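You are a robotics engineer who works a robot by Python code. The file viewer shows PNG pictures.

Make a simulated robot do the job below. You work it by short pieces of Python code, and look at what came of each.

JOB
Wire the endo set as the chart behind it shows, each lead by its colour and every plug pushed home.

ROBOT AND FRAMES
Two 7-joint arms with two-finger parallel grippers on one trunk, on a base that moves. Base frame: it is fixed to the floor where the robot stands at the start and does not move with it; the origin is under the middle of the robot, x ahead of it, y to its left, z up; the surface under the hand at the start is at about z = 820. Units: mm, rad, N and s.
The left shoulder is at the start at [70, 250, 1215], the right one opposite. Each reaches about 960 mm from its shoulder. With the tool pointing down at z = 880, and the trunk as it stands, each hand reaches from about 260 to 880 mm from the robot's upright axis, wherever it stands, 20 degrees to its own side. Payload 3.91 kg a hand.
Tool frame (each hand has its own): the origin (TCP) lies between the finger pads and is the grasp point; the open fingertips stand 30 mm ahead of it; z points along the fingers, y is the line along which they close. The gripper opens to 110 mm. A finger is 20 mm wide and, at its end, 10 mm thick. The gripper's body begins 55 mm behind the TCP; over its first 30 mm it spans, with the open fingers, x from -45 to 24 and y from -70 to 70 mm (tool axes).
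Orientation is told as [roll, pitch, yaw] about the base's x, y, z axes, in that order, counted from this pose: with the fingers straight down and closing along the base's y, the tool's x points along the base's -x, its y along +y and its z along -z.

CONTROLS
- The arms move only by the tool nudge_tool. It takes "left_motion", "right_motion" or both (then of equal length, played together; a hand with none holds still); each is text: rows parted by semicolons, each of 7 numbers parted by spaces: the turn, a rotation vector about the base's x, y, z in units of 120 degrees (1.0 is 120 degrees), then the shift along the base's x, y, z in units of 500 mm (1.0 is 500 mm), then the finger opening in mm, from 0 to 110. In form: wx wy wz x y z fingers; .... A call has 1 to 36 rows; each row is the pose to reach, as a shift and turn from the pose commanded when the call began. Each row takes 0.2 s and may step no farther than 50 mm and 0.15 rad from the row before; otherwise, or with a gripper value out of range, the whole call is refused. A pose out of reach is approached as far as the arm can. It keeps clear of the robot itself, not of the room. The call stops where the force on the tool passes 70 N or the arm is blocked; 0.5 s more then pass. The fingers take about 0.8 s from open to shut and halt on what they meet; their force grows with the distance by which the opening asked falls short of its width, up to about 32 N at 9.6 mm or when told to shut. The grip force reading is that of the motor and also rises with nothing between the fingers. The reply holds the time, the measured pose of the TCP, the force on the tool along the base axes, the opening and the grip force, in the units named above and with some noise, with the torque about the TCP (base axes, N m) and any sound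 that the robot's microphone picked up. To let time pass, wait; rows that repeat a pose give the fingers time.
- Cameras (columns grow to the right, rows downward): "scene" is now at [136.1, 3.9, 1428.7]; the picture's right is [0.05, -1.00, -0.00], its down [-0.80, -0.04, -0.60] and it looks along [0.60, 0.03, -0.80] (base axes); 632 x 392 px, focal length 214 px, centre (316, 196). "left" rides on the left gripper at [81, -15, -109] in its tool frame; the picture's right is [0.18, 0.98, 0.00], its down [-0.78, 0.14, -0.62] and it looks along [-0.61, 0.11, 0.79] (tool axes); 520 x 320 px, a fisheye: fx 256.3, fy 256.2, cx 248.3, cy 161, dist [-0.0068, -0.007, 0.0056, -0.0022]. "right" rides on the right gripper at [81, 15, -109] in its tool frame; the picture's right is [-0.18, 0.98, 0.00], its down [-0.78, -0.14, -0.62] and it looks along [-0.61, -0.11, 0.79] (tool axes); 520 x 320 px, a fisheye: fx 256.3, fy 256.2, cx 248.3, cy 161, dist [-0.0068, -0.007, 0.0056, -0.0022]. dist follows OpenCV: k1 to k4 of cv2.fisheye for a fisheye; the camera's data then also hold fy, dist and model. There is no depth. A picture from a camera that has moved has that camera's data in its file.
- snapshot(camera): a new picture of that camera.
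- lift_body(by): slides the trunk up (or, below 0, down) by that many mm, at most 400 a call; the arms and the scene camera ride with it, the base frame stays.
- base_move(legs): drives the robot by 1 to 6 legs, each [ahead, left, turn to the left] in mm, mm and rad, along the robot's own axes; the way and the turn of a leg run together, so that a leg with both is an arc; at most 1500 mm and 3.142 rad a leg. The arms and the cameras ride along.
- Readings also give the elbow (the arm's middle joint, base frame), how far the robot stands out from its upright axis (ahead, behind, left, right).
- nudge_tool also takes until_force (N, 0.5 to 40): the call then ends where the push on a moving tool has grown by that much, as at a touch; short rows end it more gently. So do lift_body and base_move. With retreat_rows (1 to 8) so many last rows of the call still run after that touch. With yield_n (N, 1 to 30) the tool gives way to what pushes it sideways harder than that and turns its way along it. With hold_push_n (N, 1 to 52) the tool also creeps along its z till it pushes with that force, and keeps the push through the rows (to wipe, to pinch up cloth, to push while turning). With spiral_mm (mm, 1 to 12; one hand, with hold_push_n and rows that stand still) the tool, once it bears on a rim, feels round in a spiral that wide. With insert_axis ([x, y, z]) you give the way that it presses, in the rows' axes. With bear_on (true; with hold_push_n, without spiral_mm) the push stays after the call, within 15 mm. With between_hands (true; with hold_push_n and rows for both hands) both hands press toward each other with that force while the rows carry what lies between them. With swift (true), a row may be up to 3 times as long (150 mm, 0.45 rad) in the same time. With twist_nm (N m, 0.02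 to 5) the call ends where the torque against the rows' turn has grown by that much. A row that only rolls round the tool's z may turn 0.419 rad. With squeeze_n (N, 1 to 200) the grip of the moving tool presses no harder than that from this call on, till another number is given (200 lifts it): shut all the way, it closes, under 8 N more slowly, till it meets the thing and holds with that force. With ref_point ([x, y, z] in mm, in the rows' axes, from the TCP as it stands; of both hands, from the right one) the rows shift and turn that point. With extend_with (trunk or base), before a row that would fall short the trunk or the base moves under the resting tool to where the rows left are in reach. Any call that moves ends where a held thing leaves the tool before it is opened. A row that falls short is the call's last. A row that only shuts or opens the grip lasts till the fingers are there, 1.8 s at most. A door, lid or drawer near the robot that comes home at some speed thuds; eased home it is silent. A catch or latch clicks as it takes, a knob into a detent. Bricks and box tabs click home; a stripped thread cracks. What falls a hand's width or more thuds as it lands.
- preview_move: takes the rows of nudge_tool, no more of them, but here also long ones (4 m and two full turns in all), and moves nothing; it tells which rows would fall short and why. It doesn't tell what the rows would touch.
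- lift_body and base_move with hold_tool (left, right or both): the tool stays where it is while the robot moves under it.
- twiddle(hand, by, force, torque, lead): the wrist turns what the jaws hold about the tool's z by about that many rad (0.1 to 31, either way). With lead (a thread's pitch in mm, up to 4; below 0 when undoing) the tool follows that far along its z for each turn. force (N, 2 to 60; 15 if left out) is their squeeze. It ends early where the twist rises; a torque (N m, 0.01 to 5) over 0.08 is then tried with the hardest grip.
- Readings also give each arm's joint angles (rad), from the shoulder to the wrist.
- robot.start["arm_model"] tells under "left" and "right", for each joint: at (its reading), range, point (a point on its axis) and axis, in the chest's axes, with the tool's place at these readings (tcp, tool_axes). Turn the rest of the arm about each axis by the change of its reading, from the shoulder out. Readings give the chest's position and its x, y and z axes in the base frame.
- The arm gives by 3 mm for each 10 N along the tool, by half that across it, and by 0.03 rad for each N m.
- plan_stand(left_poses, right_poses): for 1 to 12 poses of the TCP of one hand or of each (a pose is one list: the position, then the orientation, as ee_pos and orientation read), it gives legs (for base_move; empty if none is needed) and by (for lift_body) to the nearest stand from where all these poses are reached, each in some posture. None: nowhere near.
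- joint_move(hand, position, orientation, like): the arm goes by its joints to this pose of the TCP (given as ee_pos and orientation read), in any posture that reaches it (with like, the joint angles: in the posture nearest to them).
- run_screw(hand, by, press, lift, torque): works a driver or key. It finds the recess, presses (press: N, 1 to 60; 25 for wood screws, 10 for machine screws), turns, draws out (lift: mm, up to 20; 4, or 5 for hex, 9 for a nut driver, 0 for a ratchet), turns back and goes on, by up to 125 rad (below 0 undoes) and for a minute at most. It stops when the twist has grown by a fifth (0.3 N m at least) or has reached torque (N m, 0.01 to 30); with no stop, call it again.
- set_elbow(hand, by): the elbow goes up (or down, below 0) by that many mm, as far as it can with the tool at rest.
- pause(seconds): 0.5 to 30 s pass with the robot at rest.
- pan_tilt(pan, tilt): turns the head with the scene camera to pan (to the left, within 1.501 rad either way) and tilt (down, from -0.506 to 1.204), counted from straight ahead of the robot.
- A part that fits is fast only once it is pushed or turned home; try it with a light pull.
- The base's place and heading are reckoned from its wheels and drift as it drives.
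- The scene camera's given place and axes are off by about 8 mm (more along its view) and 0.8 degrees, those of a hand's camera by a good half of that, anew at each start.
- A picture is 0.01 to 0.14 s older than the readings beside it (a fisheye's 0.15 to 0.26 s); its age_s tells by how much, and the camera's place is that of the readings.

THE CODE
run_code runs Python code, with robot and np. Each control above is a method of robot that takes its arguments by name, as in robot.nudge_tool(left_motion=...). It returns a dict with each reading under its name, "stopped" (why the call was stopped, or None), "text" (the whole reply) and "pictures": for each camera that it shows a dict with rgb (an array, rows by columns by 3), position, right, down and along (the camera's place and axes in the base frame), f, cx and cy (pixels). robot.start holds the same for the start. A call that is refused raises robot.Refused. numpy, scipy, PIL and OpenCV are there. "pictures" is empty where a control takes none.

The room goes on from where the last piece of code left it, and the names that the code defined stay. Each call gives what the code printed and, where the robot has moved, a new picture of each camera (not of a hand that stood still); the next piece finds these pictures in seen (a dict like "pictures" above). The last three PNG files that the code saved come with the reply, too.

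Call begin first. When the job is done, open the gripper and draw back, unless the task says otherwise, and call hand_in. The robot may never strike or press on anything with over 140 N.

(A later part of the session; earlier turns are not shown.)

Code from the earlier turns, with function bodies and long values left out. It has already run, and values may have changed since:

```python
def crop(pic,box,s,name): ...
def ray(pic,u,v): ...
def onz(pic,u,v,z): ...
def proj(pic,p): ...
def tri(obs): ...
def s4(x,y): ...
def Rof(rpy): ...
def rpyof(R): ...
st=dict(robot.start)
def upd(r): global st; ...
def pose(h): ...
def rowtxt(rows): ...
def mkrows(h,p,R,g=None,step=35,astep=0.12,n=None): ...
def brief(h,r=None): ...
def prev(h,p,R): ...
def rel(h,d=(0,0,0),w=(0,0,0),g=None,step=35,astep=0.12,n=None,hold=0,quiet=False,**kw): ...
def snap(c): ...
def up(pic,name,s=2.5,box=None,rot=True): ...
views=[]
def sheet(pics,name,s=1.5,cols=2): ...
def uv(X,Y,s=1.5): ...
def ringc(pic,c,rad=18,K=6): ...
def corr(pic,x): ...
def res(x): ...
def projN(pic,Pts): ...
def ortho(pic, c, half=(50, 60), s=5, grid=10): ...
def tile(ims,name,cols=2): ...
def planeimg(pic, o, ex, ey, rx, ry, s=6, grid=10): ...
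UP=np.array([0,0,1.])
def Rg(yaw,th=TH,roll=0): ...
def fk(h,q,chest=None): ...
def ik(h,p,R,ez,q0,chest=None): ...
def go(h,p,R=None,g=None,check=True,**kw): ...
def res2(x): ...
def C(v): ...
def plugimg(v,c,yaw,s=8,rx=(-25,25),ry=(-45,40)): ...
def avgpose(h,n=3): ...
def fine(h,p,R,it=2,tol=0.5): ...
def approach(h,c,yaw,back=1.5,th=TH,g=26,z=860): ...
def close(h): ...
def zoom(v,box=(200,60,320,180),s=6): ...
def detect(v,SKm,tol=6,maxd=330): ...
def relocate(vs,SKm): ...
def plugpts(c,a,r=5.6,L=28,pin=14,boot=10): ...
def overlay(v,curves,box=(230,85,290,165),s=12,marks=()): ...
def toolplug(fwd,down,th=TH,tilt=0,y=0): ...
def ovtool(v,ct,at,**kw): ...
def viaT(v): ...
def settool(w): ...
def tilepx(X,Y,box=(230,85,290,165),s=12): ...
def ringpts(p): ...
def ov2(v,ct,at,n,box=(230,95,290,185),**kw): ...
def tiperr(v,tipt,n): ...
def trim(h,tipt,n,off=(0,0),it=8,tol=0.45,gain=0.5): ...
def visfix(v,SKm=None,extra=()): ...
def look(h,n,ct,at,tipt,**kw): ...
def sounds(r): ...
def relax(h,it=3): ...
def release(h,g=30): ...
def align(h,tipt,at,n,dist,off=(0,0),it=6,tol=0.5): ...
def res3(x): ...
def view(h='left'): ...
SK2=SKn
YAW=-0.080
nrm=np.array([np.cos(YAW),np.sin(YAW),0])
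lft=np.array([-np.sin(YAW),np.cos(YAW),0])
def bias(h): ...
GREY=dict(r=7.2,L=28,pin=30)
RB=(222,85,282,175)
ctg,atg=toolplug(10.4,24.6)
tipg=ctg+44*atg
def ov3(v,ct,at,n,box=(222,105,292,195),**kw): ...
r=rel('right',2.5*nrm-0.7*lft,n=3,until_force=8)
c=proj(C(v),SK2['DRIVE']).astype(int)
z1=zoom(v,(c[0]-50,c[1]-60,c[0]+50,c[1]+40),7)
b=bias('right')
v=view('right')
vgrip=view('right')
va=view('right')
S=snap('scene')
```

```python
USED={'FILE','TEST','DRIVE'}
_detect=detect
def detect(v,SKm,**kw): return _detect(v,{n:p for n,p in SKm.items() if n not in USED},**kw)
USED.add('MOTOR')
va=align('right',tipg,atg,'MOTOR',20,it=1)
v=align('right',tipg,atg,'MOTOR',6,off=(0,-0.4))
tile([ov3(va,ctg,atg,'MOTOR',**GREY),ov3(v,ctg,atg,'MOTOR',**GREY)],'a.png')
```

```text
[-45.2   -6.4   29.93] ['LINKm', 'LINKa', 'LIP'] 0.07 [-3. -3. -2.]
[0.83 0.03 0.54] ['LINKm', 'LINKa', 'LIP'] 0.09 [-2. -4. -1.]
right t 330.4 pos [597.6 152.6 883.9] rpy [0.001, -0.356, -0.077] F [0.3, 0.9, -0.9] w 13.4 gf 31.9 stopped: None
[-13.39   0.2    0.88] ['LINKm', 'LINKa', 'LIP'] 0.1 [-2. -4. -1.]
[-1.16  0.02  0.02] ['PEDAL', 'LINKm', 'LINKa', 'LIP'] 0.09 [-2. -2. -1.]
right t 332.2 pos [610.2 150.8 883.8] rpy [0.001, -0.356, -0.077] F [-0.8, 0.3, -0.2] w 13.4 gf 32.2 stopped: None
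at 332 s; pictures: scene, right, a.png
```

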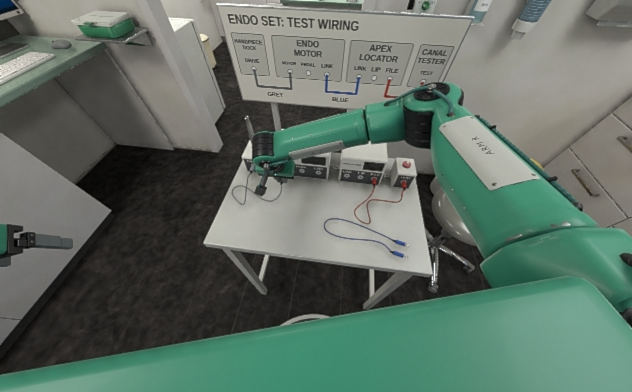

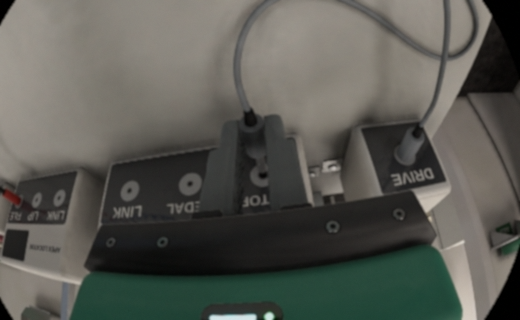

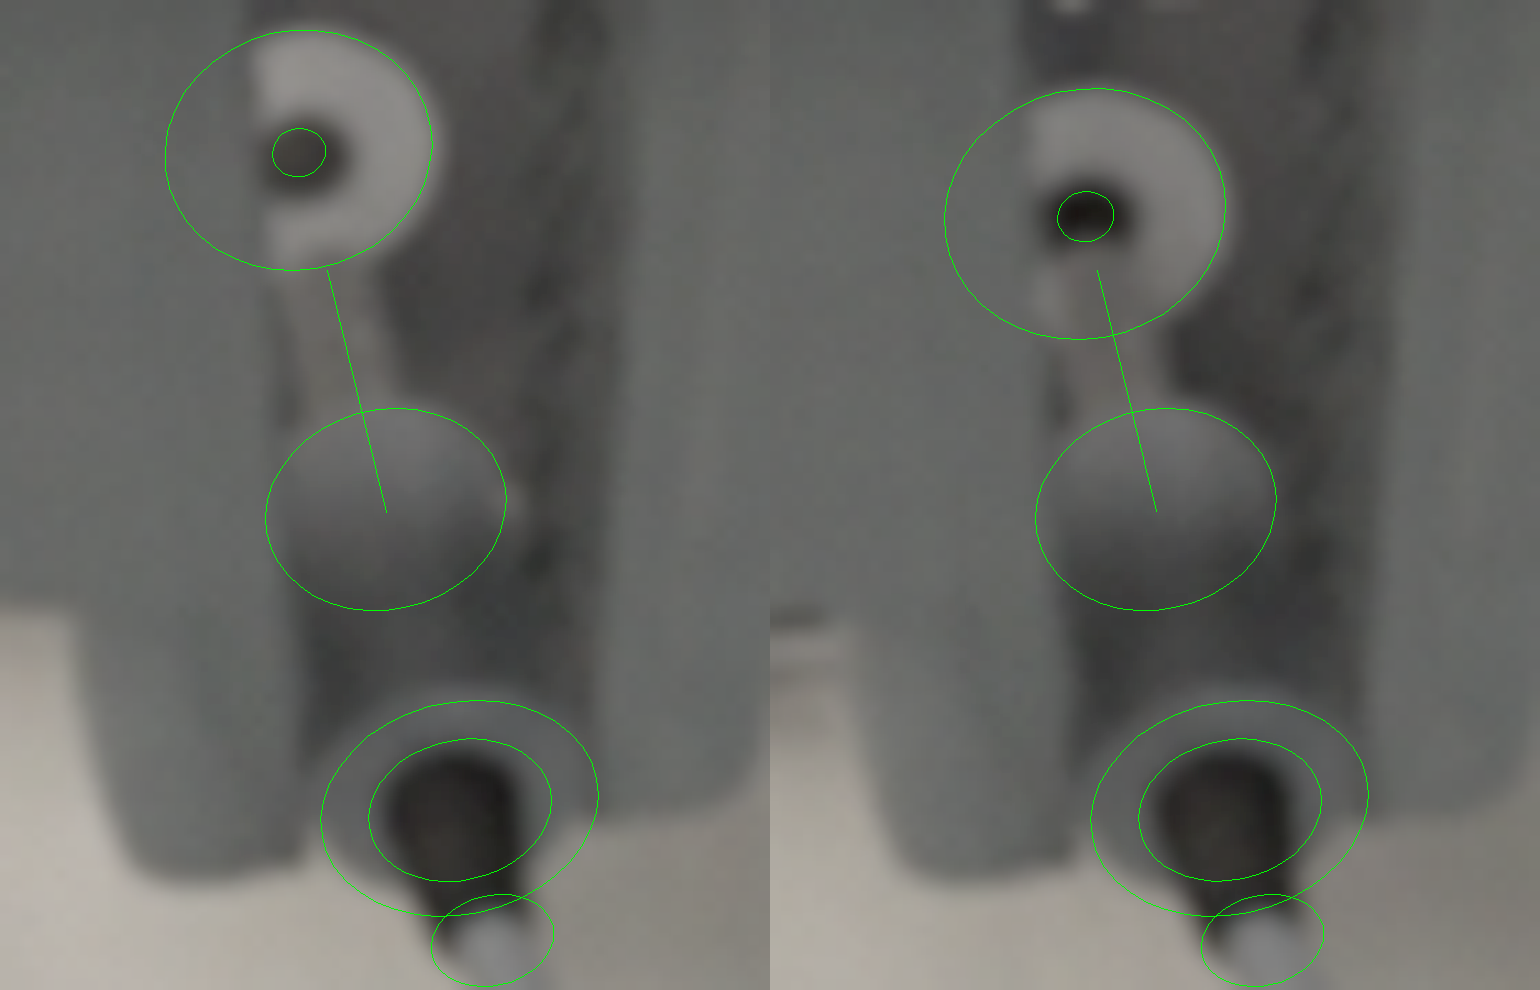

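```python
def side(h): 
    F=np.array(st[h+'_contact_force']); return 0.15*((F@lft)*lft+F[2]*UP)
r=rel('right',17*nrm-0.3*lft,n=17,until_force=8); sounds(r)
v=look('right','MOTOR',ctg,atg,tipg)
if not r['stopped']:
    r=rel('right',12*nrm+side('right'),n=12,until_force=12); sounds(r)
    v=look('right','MOTOR',ctg,atg,tipg)
if not r['stopped']:
    r=rel('right',14*nrm+side('right'),n=16,until_force=15); sounds(r)
    v=look('right','MOTOR',ctg,atg,tipg)
tile([ov3(v,ctg,atg,'MOTOR',**GREY)],'a.png',cols=1)
```

```text
right t 335.8 pos [626.  149.3 884.8] rpy [0.002, -0.358, -0.075] F [-2.3, -0.5, 3.6] w 13.4 gf 32.2 stopped: None
tip [ 8.57 -0.08  1.06] ['PEDAL', 'LINKm', 'LINKa', 'LIP'] 0.12 F [-2.8, 0.8, 3.2] T [0.0, -0.03, 0.01] w 13.4
right t 339.1 pos [633.3 149.3 885.7] rpy [-0.001, -0.35, -0.078] F [-12.2, -2.4, 2.8] w 13.4 gf 32.0 stopped: None
tip [17.5  -0.24  0.72] ['PEDAL', 'LINKm', 'LINKa', 'LIP'] 0.11 F [-12.0, -2.7, 2.5] T [-0.06, 0.15, -0.19] w 13.4
right t 343.1 pos [644.4 148.1 885.8] rpy [-0.004, -0.346, -0.075] F [-17.9, -0.9, 2.4] w 13.4 gf 31.8 stopped: None
  > heard: snap
tip [27.28 -0.08  0.83] ['PEDAL', 'LINKm', 'LINKa'] 0.11 F [-18.8, -0.1, 3.0] T [-0.03, 0.27, -0.1] w 13.4
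at 344 s; pictures: scene, right, a.png
```

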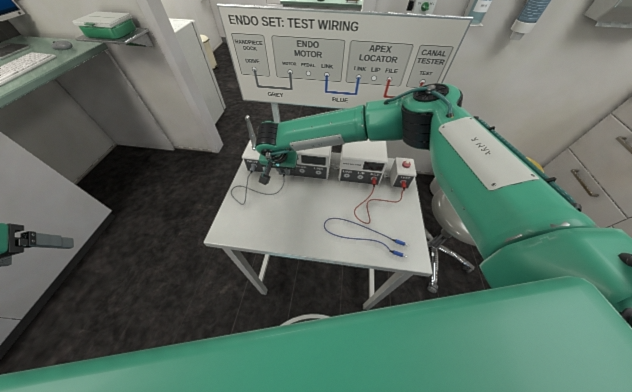

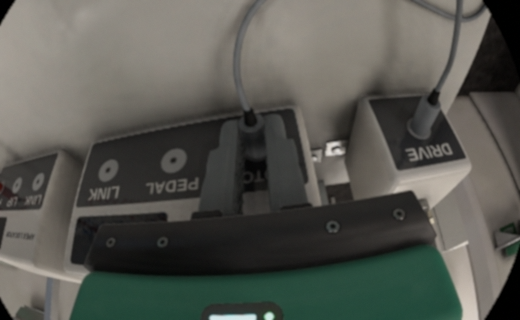

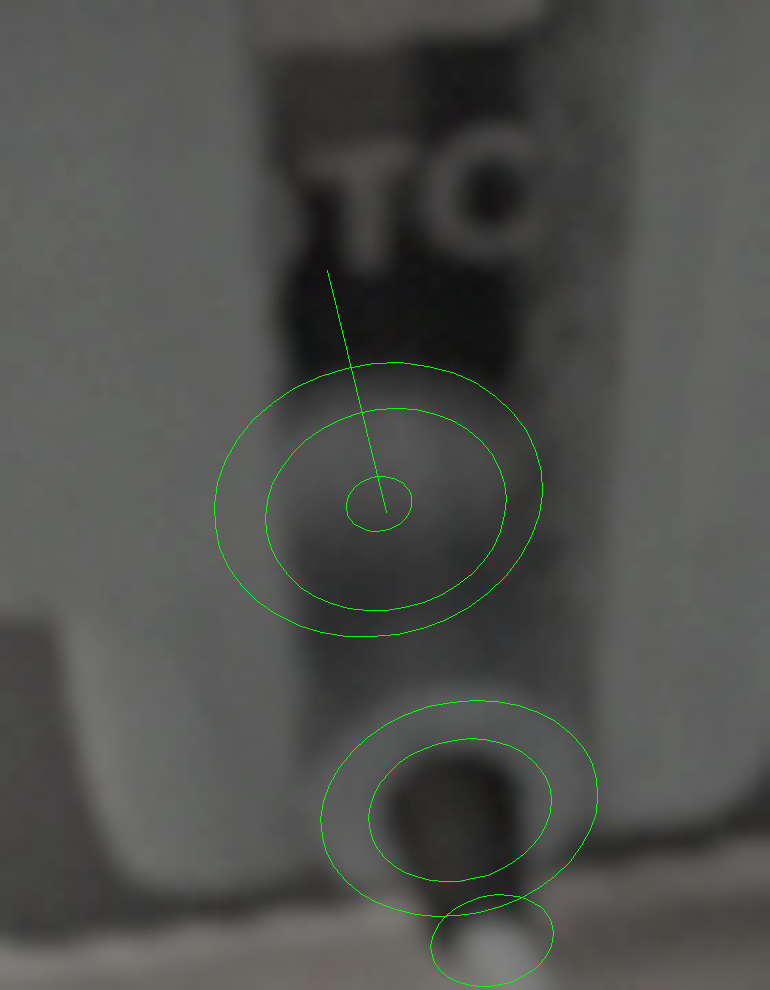

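```python
r=rel('right',3*nrm+side('right'),n=4,until_force=9); sounds(r)
v=look('right','MOTOR',ctg,atg,tipg)
tile([ov3(v,ctg,atg,'MOTOR',**GREY)],'a.png',cols=1)
```

```text
right t 344.7 pos [644.6 148.1 885.9] rpy [-0.001, -0.339, -0.073] F [-27.1, 0.6, 2.8] w 13.4 gf 32.1 stopped: None
tip [27.4  -0.09  0.48] ['PEDAL', 'LINKm', 'LINKa'] 0.13 F [-27.2, -0.6, 2.9] T [-0.06, 0.39, -0.16] w 13.4
at 345 s; pictures: scene, a.png
```

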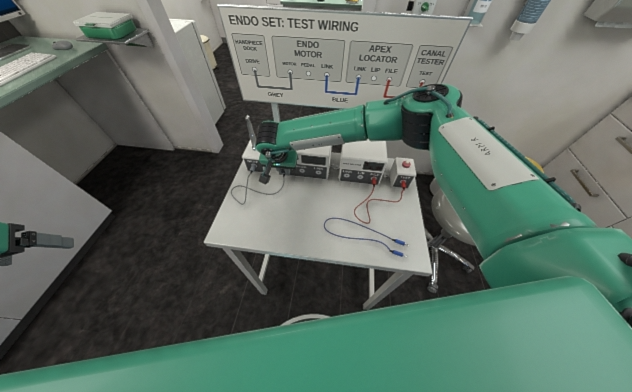

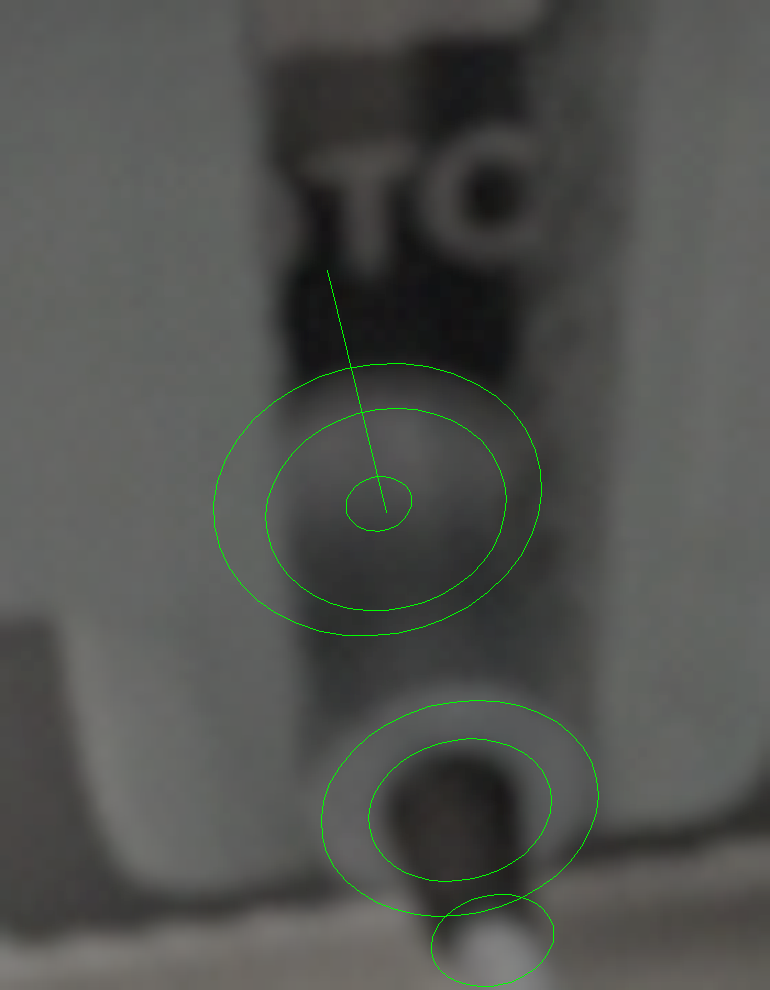

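```python
rel('right',-4*nrm,n=3)
release('right',g=34)
go('right',[580,110,935],Rg(0.5),g=90); v=view('right')
c=proj(C(v),SK2['MOTOR']).astype(int); z1=zoom(v,(c[0]-50,c[1]-60,c[0]+50,c[1]+40),7)
go('right',[490,-80,980],Rg(-0.8),g=26)
go('right',[425,-215,930],Rg(-1.89))
go('right',[424,-224,885],Rg(-1.89)); v=view('right'); print(st['right_joint angles'])
tile([z1,plugimg(v,(421,-236,828.2),-1.89)],'a.png')
```

```text
right t 346.0 pos [644.6 148.1 885.9] rpy [-0.001, -0.339, -0.074] F [-22.3, -0.7, 2.2] w 13.4 gf 32.3 stopped: None
right t 348.5 pos [644.2 147.9 885.3] rpy [0.003, -0.354, -0.076] F [-1.3, 2.3, -0.4] w 13.4 gf 31.8 stopped: None
right t 351.1 pos [645.7 148.2 885.4] rpy [0.003, -0.354, -0.083] F [0.8, -0.3, 0.2] w 33.6 gf 0.0 stopped: None
right t 352.5 pos [633.9 148.7 929.7] rpy [0.003, -0.354, -0.083] F [0.0, -0.7, -0.7] w 33.6 gf 0.2 stopped: None
right t 353.9 pos [580.6 107.6 936.5] rpy [-0.003, -0.364, 0.502] F [0.0, 0.3, -0.1] w 90.2 gf 0.0 stopped: None
right t 357.2 pos [491.2 -79.6 976.4] rpy [0.005, -0.363, -0.797] F [0.0, -1.3, -0.3] w 26.5 gf 0.0 stopped: None
right t 359.9 pos [ 421.9 -215.1  932.6] rpy [-0.004, -0.357, -1.892] F [-0.6, -0.3, -0.3] w 26.5 gf 0.1 stopped: None
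right t 361.4 pos [ 427.8 -223.9  883.9] rpy [-0.004, -0.357, -1.89] F [-0.6, -1.2, -0.5] w 26.5 gf 0.1 stopped: None
[1.403, 1.025, -1.915, 2.241, -1.868, 1.6, 0.239]
at 362 s; pictures: scene, right, a.png
```

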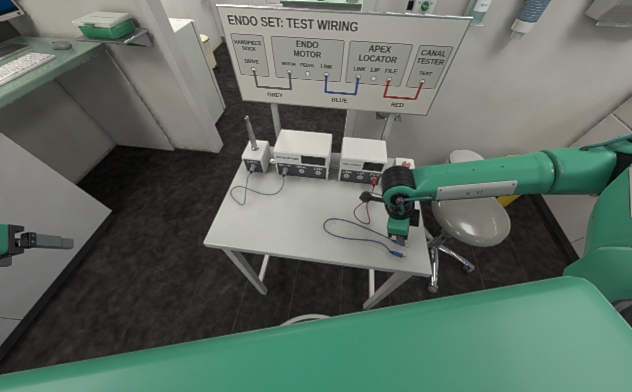

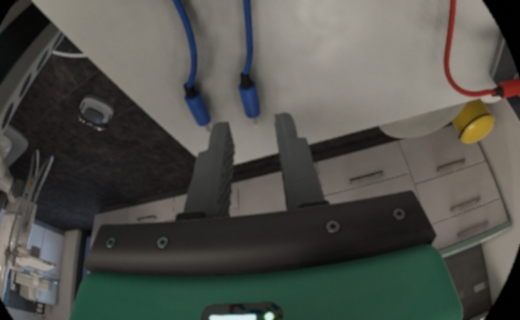

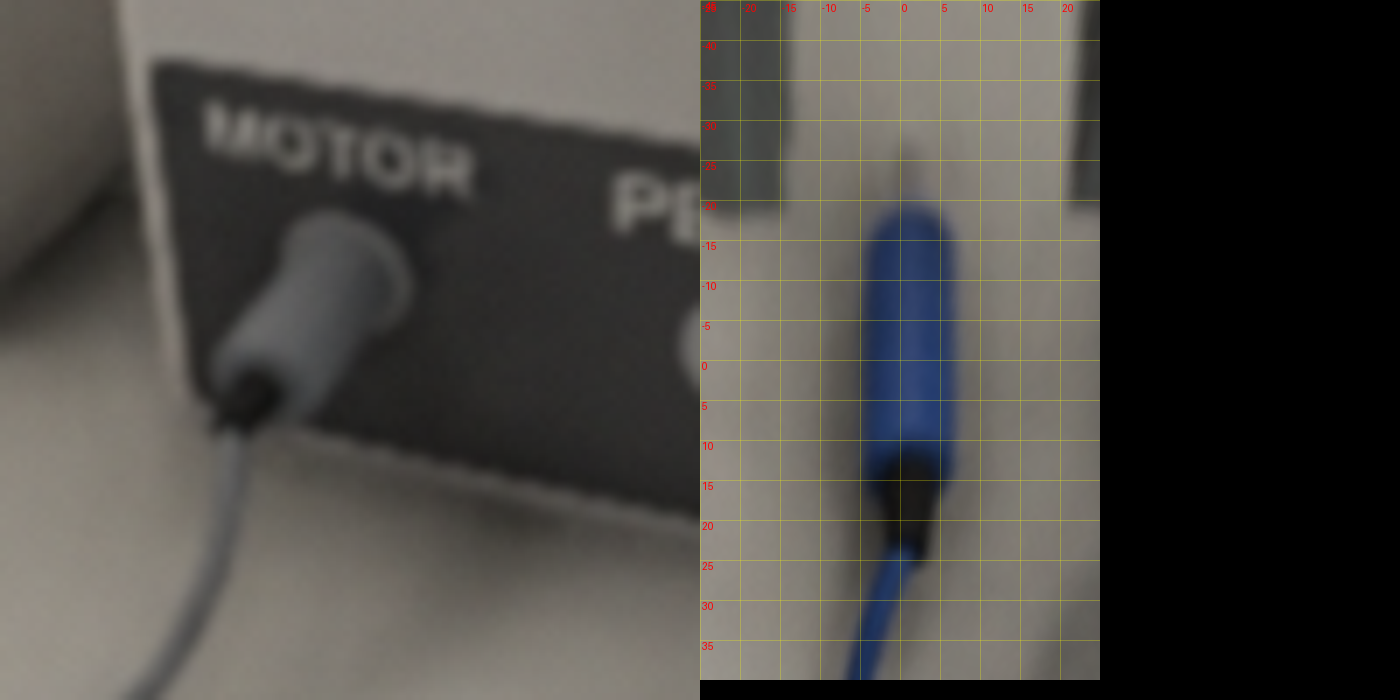

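```python
b=views[-1]['rp']-views[-1]['tp']; print(b)
approach('right',np.array([420.0,-234.9])+b[:2],-1.89,g=26)
rel('right',(0,0,-13),n=13,until_force=2.5)
rel('right',(0,0,0.4))
v=view('right'); print(v['tp']); up(v,'b.png',s=6,box=(190,50,330,190))
```

```text
[ 2.69  0.09 -1.79]
right t 366.2 pos [ 424.6 -225.5  859.5] rpy [-0.003, -0.359, -1.889] F [0.0, 0.1, 0.6] w 26.5 gf 0.0 stopped: None
right t 369.0 pos [ 425.2 -225.2  851.4] rpy [-0.003, -0.361, -1.889] F [-0.6, -2.1, 1.9] w 26.3 gf 0.0 stopped: stopped in row 12 (right hand): the force on the tool changed by as much as was asked; the commanded pose now lies on the row's line, as far along as the tool got
right t 369.5 pos [ 425.1 -225.5  851.9] rpy [-0.003, -0.361, -1.889] F [0.4, -0.5, 0.3] w 26.7 gf 0.1 stopped: None
[ 422.99 -228.06  854.21]
at 370 s; pictures: scene, right, b.png
```

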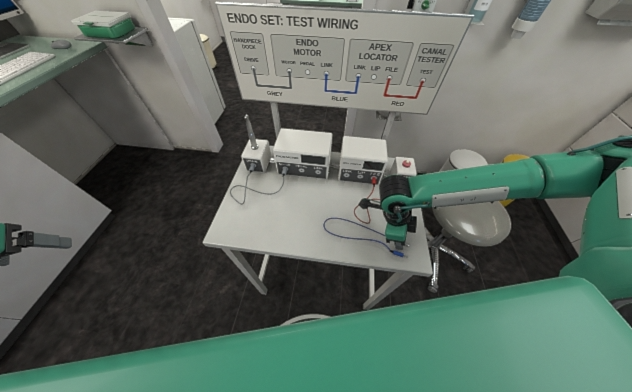

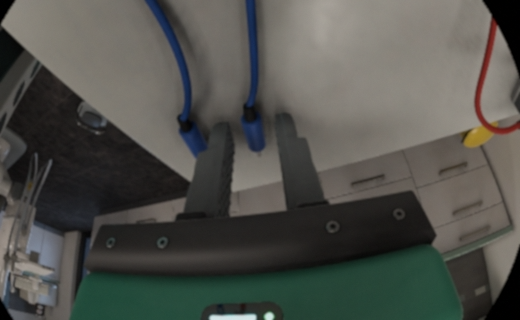

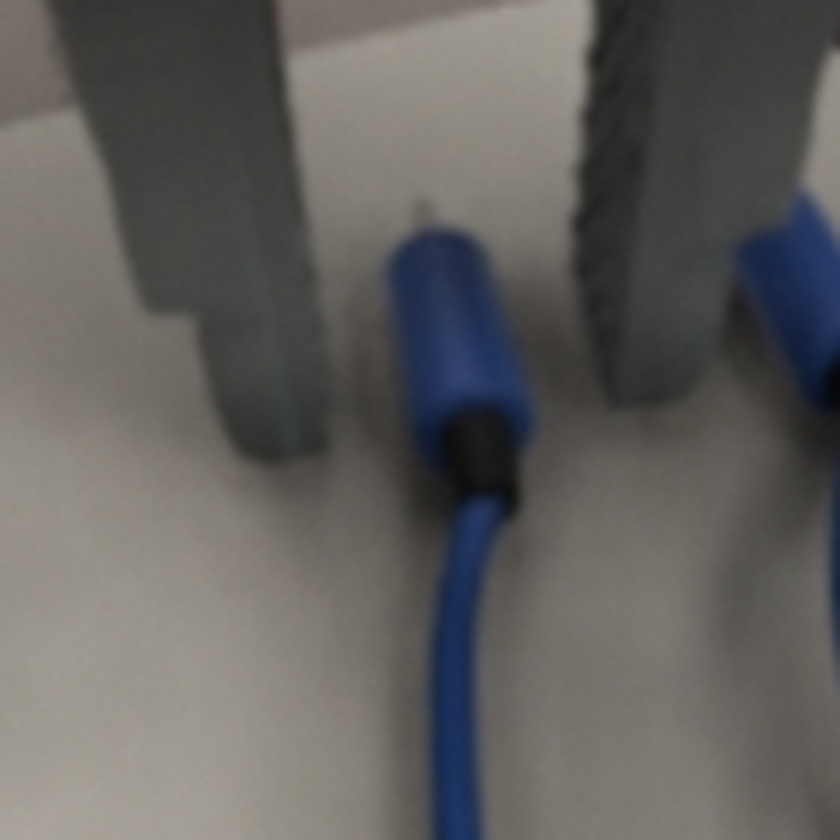

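```python
close('right'); v0=view('right'); print(v0['tp'],rpyof(v0['tR']))
rel('right',(-15,15,50),step=10); vgrip=view('right')
go('right',[420,-130,990],Rg(-1.4),step=15,astep=0.08)
S=snap('scene'); crop(S,(180,110,450,280),4,'b.png')
ctb,atb=toolplug(10.4,26.0)
tile([ovtool(v0,ctb,atb,box=RB),ovtool(vgrip,ctb,atb,box=RB)],'a.png')
```

```text
right t 373.1 pos [ 425.6 -225.6  853.2] rpy [0.004, -0.362, -1.891] F [-0.4, 0.7, 1.8] w 10.2 gf 31.4 stopped: None
[ 423.26 -225.82  854.6 ] [ 0.   -0.36 -1.89]
right t 375.3 pos [ 410.2 -210.5  902.9] rpy [0.004, -0.358, -1.892] F [-0.8, -0.4, 0.5] w 10.2 gf 32.2 stopped: None
right t 378.3 pos [ 420.1 -129.   990.3] rpy [-0.003, -0.358, -1.394] F [0.0, -0.4, 0.1] w 10.2 gf 32.0 stopped: None
at 379 s; pictures: scene, right, b.png, a.png
```

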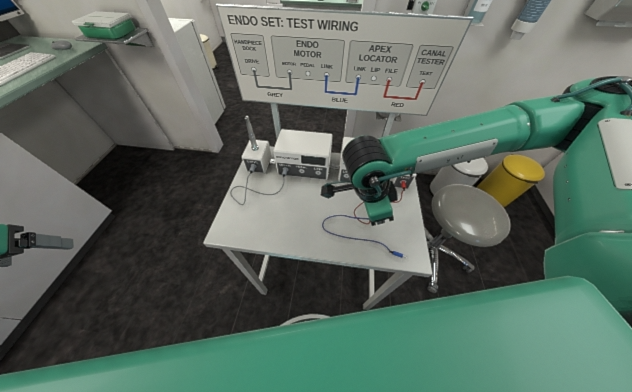

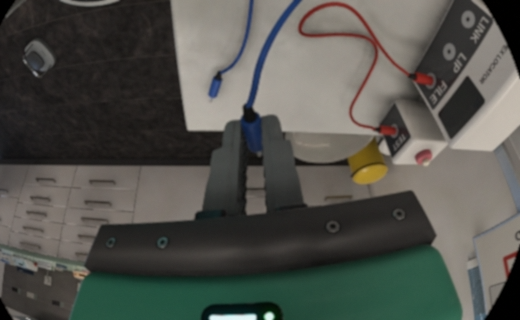

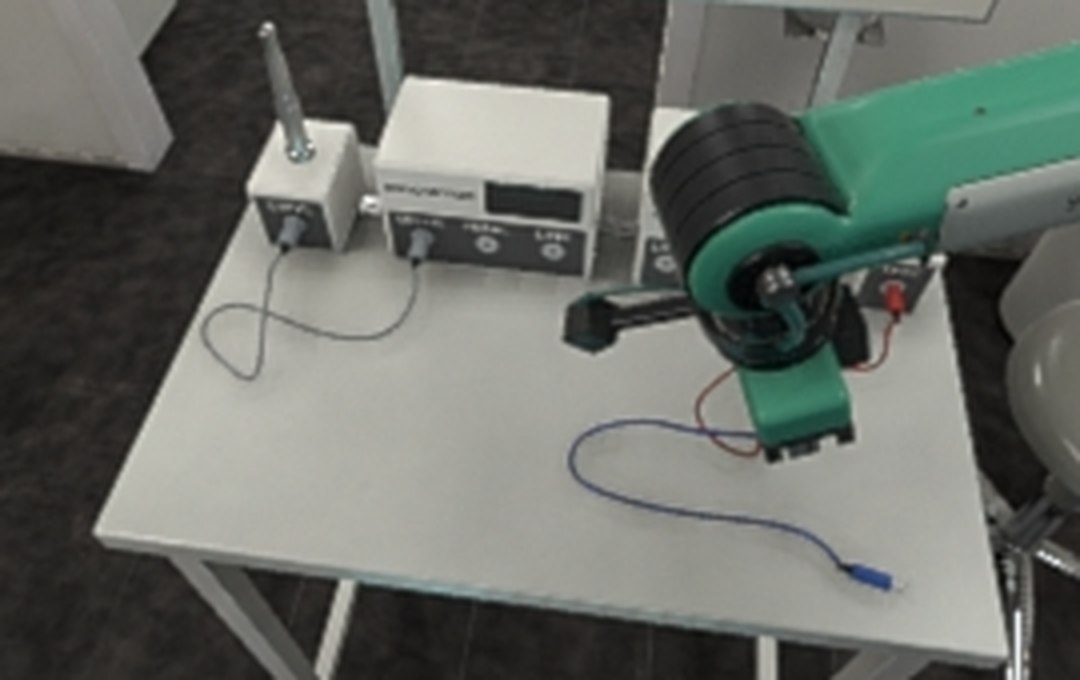

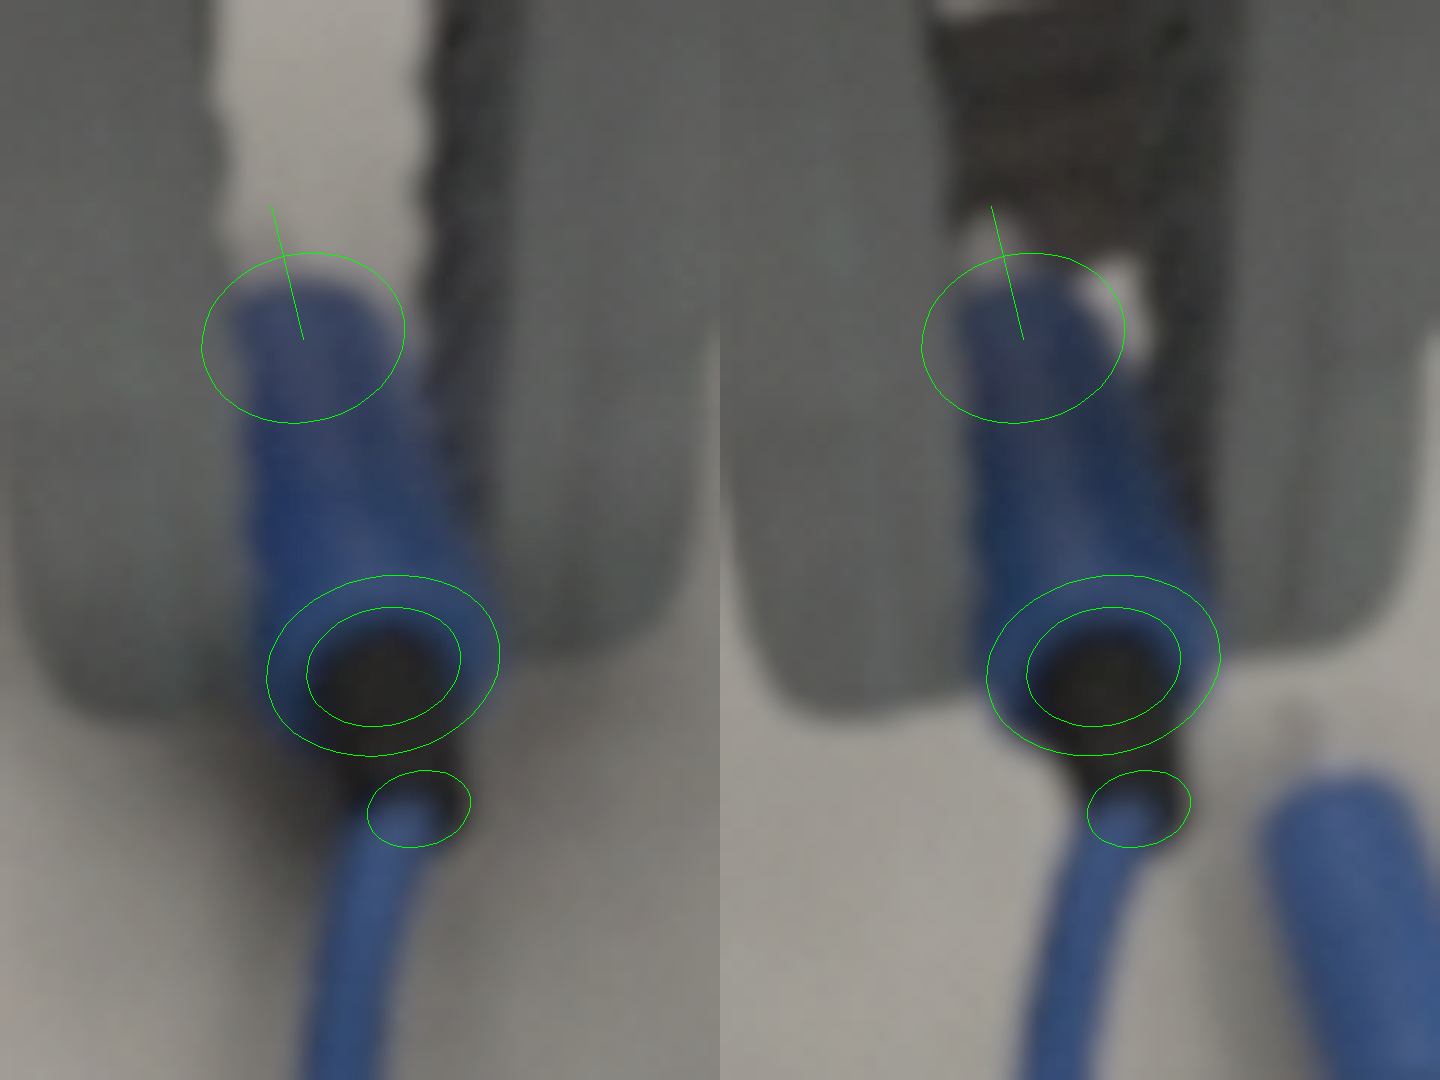

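```python
ctb,atb=toolplug(10.2,26.4); tipb=ctb+28*atb
go('right',[500,20,990],Rg(-0.5),step=15,astep=0.08)
go('right',[575,30,910],Rg(YAW),step=15,astep=0.08)
S=snap('scene'); crop(S,(180,110,450,280),4,'b.png')
USED.add('LINKm')
va=align('right',tipb,atb,'LINKm',18,it=1)
v=align('right',tipb,atb,'LINKm',4)
tile([ov3(va,ctb,atb,'LINKm',box=(222,95,292,185)),ov3(v,ctb,atb,'LINKm',box=(222,95,292,185))],'a.png')
```

```text
right t 381.6 pos [499.   19.9 989.1] rpy [0.003, -0.355, -0.504] F [0.1, -0.7, -0.5] w 10.2 gf 31.9 stopped: None
right t 383.9 pos [576.1  29.5 909.6] rpy [0.0, -0.365, -0.073] F [0.4, 0.7, -0.2] w 10.2 gf 32.0 stopped: None
[-28.21  -4.23  23.64] ['PEDAL', 'LINKa', 'LIP'] 0.07 [-1.  5. -2.]
[-1.25 -0.04  1.24] ['PEDAL', 'LINKa', 'LIP'] 0.1 [-1.  5. -3.]
right t 386.4 pos [604.6  30.8 886.6] rpy [-0.002, -0.365, -0.073] F [0.5, 0.1, 0.6] w 10.2 gf 31.5 stopped: None
[-15.2   -0.09   1.3 ] ['PEDAL', 'LINKa', 'LIP'] 0.1 [-1.  5. -3.]
[ 0.2   0.71 -0.53] ['PEDAL', 'LINKa', 'LIP'] 0.08 [-1.  6. -2.]
[ 0.26 -0.27 -0.43] ['PEDAL', 'LINKa', 'LIP'] 0.07 [-0.  6. -1.]
right t 390.1 pos [619.9  29.4 886.2] rpy [-0.002, -0.365, -0.073] F [-0.7, 0.2, -0.6] w 10.2 gf 32.0 stopped: None
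at 390 s; pictures: scene, right, b.png, a.png
```

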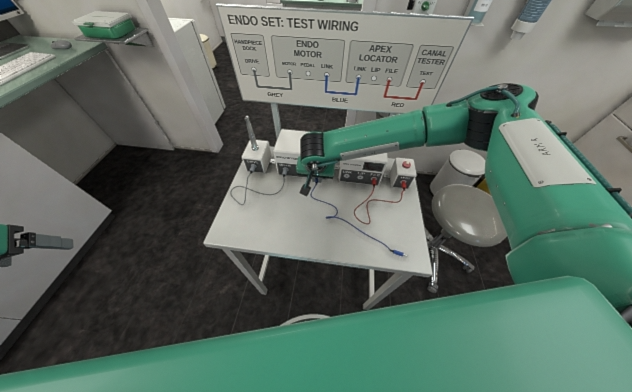

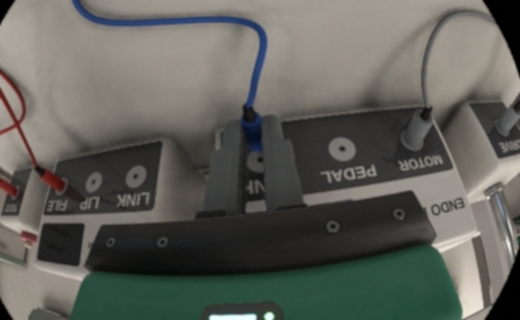

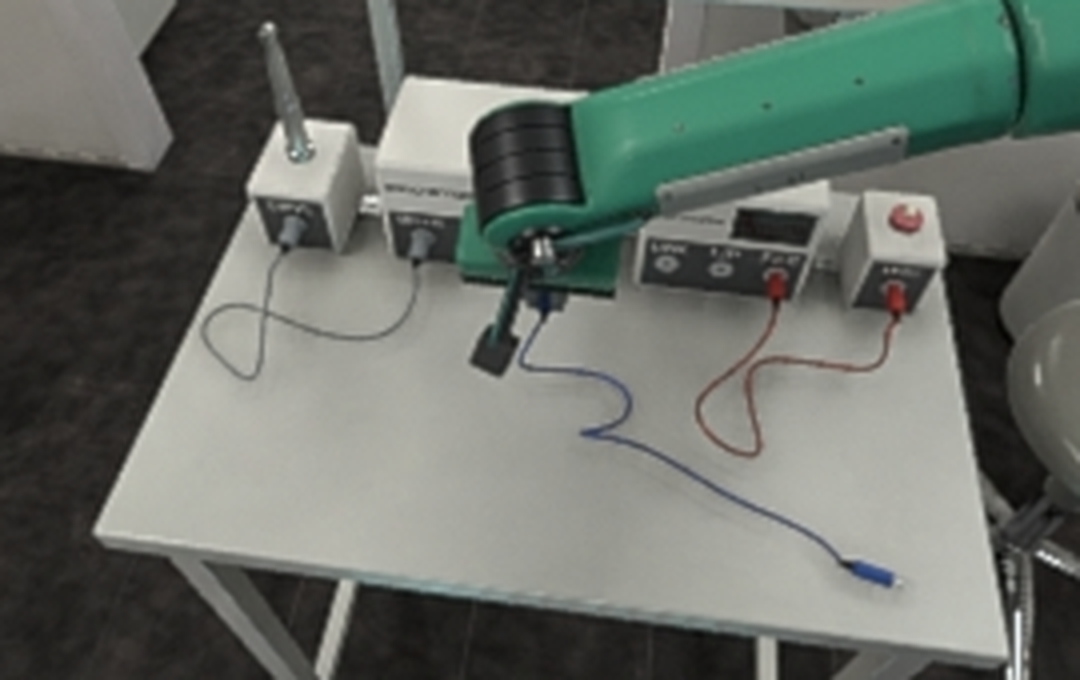

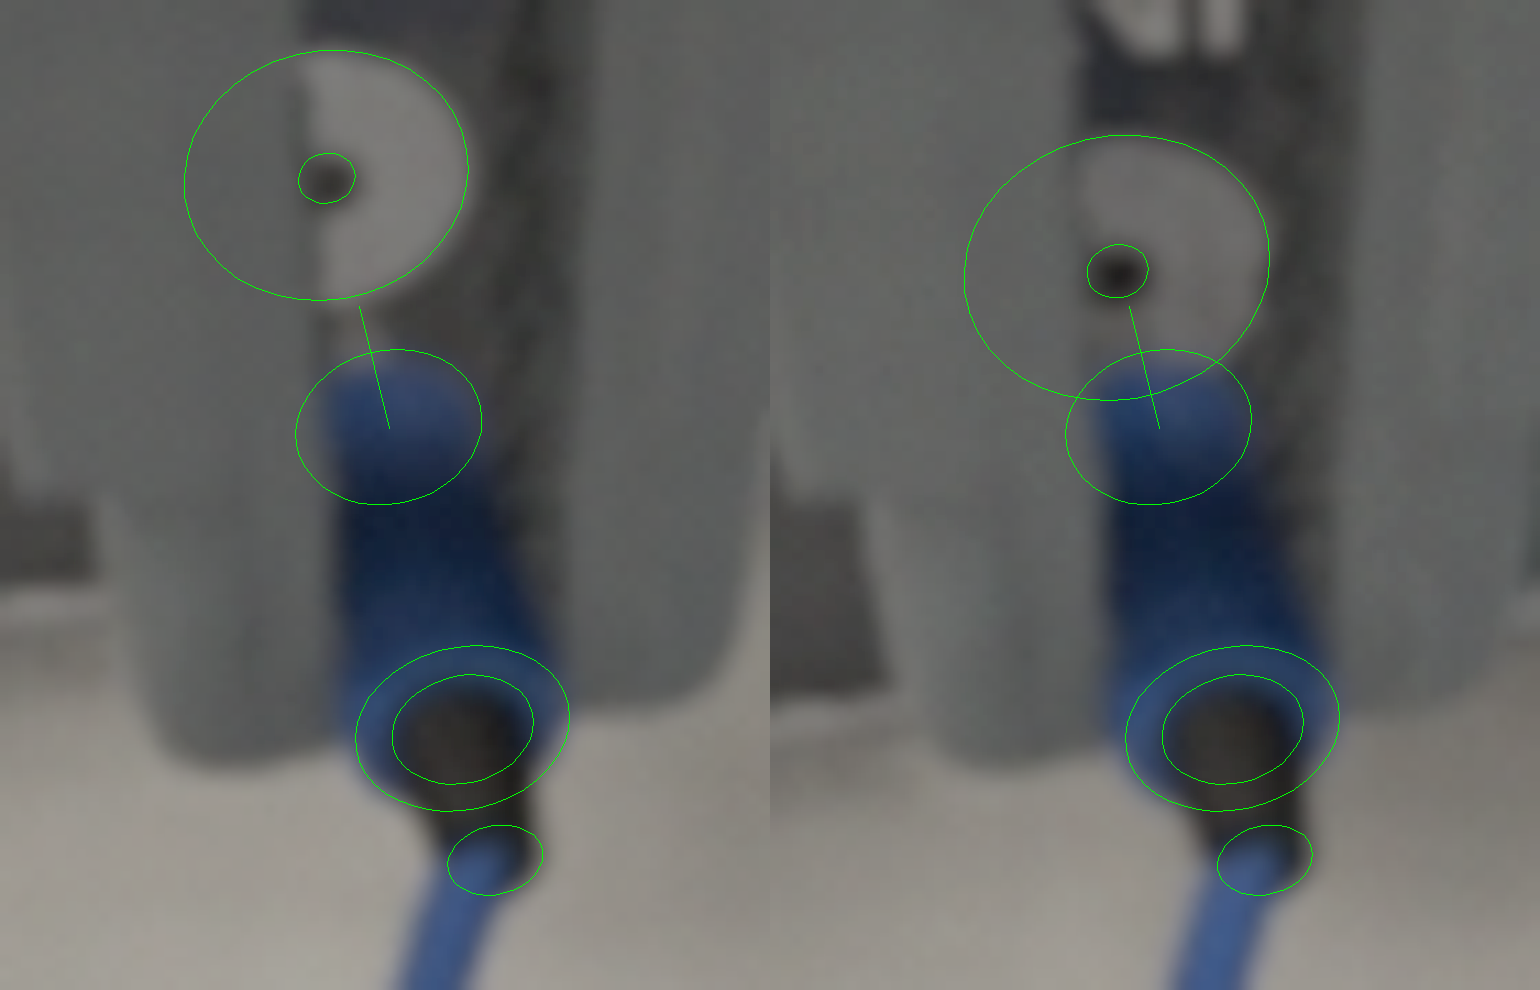

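```python
rel('right',0.8*UP,hold=1)
r=rel('right',12*nrm,n=14,until_force=8); sounds(r)
v=look('right','LINKm',ctb,atb,tipb)
if not r['stopped']:
    r=rel('right',12*nrm+side('right'),n=15,until_force=15); sounds(r)
    v=look('right','LINKm',ctb,atb,tipb)
tile([ov3(v,ctb,atb,'LINKm',box=(222,95,292,185))],'a.png',cols=1)
```

```text
right t 390.6 pos [619.9  29.4 886.1] rpy [-0.002, -0.365, -0.073] F [-0.4, 0.7, -0.3] w 10.2 gf 32.4 stopped: None
right t 393.8 pos [630.7  29.1 886.3] rpy [-0.002, -0.362, -0.077] F [-3.0, -1.0, 0.7] w 10.2 gf 31.7 stopped: None
tip [ 6.9  -0.19 -0.13] ['PEDAL', 'LINKa', 'LIP'] 0.06 F [-3.0, -1.2, -0.4] T [-0.05, 0.09, -0.02] w 10.2
right t 397.7 pos [637.2  28.1 887.2] rpy [-0.002, -0.351, -0.074] F [-13.3, -0.3, 0.2] w 10.2 gf 32.1 stopped: None
  > heard: snap
tip [13.72 -0.2   0.06] ['PEDAL', 'LINKa', 'LIP'] 0.07 F [-13.9, -0.7, 0.1] T [-0.02, 0.36, -0.07] w 10.2
at 398 s; pictures: scene, right, a.png
```

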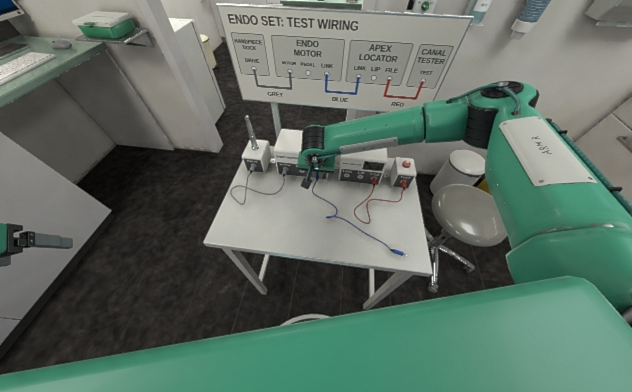

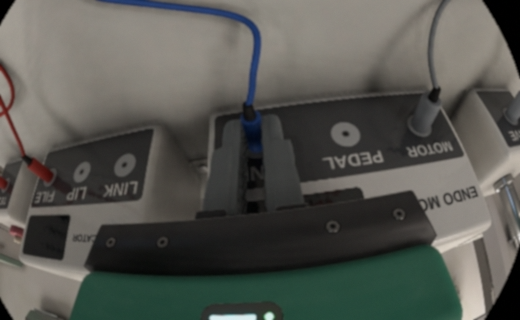

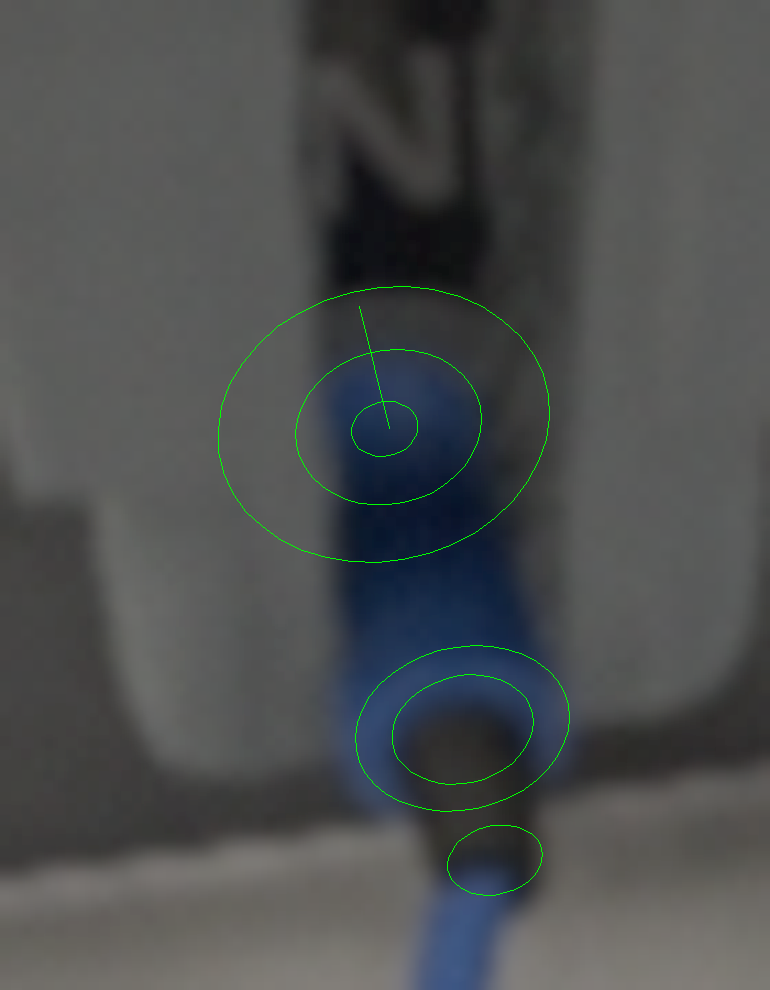

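```python
r=rel('right',1.5*nrm,n=2,until_force=6); sounds(r)
v=look('right','LINKm',ctb,atb,tipb)
release('right',g=30)
go('right',[575,-10,935],Rg(0.5),g=90); v=view('right')
c=proj(C(v),SK2['LINKm']).astype(int); z1=zoom(v,(c[0]-50,c[1]-60,c[0]+50,c[1]+40),7)
go('right',[470,-110,980],Rg(-0.8),g=26)
go('right',[392,-205,930],Rg(-1.89))
go('right',[390,-212,885],Rg(-1.89)); v=view('right'); print(st['right_joint angles'])
tile([z1,plugimg(v,(384,-223,828.2),-1.89)],'a.png')
```

```text
right t 399.0 pos [637.3  28.1 887.3] rpy [-0.002, -0.349, -0.073] F [-16.6, 1.6, 3.1] w 10.2 gf 31.8 stopped: None
tip [13.77 -0.18  0.05] ['PEDAL', 'LINKa', 'LIP'] 0.07 F [-16.6, -0.2, 2.2] T [0.02, 0.43, -0.06] w 10.2
right t 402.6 pos [637.   28.1 887.2] rpy [-0.003, -0.361, -0.076] F [-2.3, -0.2, -0.4] w 10.2 gf 31.9 stopped: None
right t 406.0 pos [635.7  26.9 885.8] rpy [-0.006, -0.367, -0.075] F [0.2, 0.5, -0.5] w 30.1 gf 0.2 stopped: None
right t 407.5 pos [626.1  27.7 931. ] rpy [-0.006, -0.367, -0.075] F [0.2, 0.6, -0.4] w 30.1 gf 0.1 stopped: None
right t 409.0 pos [574.8 -10.  933.9] rpy [0.004, -0.365, 0.5] F [0.0, 1.1, -0.2] w 89.6 gf 0.1 stopped: None
right t 412.3 pos [ 470.5 -110.3  983.8] rpy [-0.004, -0.351, -0.798] F [-0.1, 0.1, 0.8] w 26.5 gf 0.0 stopped: None
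right t 414.8 pos [ 390.5 -205.4  928.5] rpy [-0.002, -0.366, -1.89] F [1.1, 0.0, 0.4] w 26.5 gf 0.1 stopped: None
right t 415.7 pos [ 389.7 -210.7  884.3] rpy [0.001, -0.358, -1.891] F [-0.3, 0.8, -0.4] w 26.5 gf 0.2 stopped: None
[1.381, 1.004, -1.922, 2.335, -1.888, 1.618, 0.358]
at 416 s; pictures: scene, right, a.png
```

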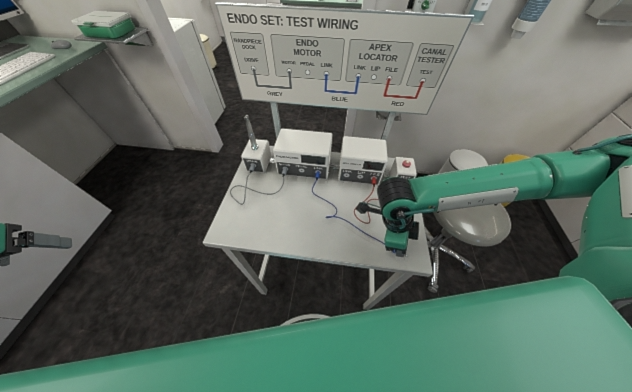

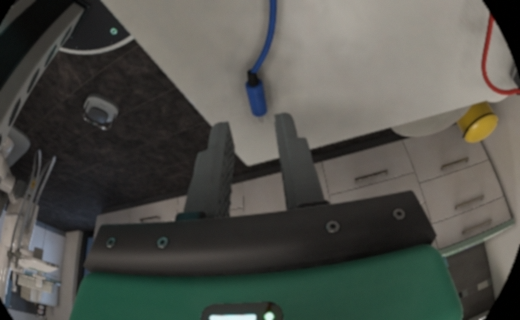

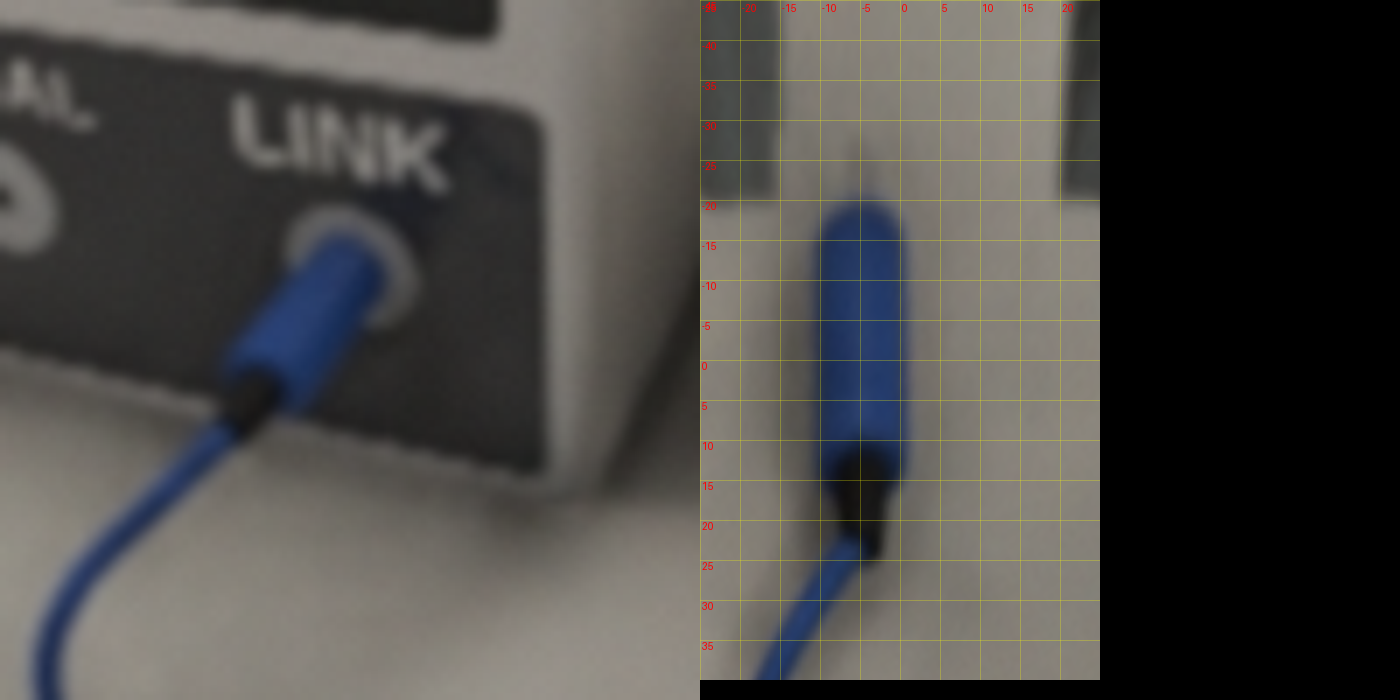

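```python
b=views[-1]['rp']-views[-1]['tp']; print(b)
approach('right',np.array([388.7,-224.6])+b[:2],-1.89,g=26)
rel('right',(0,0,-13),n=13,until_force=2.5)
rel('right',(0,0,0.2))
v=view('right'); print(v['tp']); up(v,'b.png',s=6,box=(190,50,330,190))
```

```text
[ 1.34  0.74 -2.21]
right t 420.8 pos [ 394.  -212.4  859.3] rpy [0.007, -0.355, -1.892] F [-0.7, -0.5, 0.1] w 26.5 gf 0.1 stopped: None
right t 423.6 pos [ 395.  -213.3  850.2] rpy [0.006, -0.354, -1.891] F [2.4, 1.0, 2.8] w 25.9 gf 0.1 stopped: stopped in row 11 (right hand): the force on the tool changed by as much as was asked; the commanded pose now lies on the row's line, as far along as the tool got
right t 423.9 pos [ 394.6 -213.7  850.5] rpy [0.004, -0.354, -1.891] F [0.9, -0.3, 0.3] w 26.8 gf 0.1 stopped: None
[ 391.55 -214.78  854.37]
at 424 s; pictures: scene, right, b.png
```

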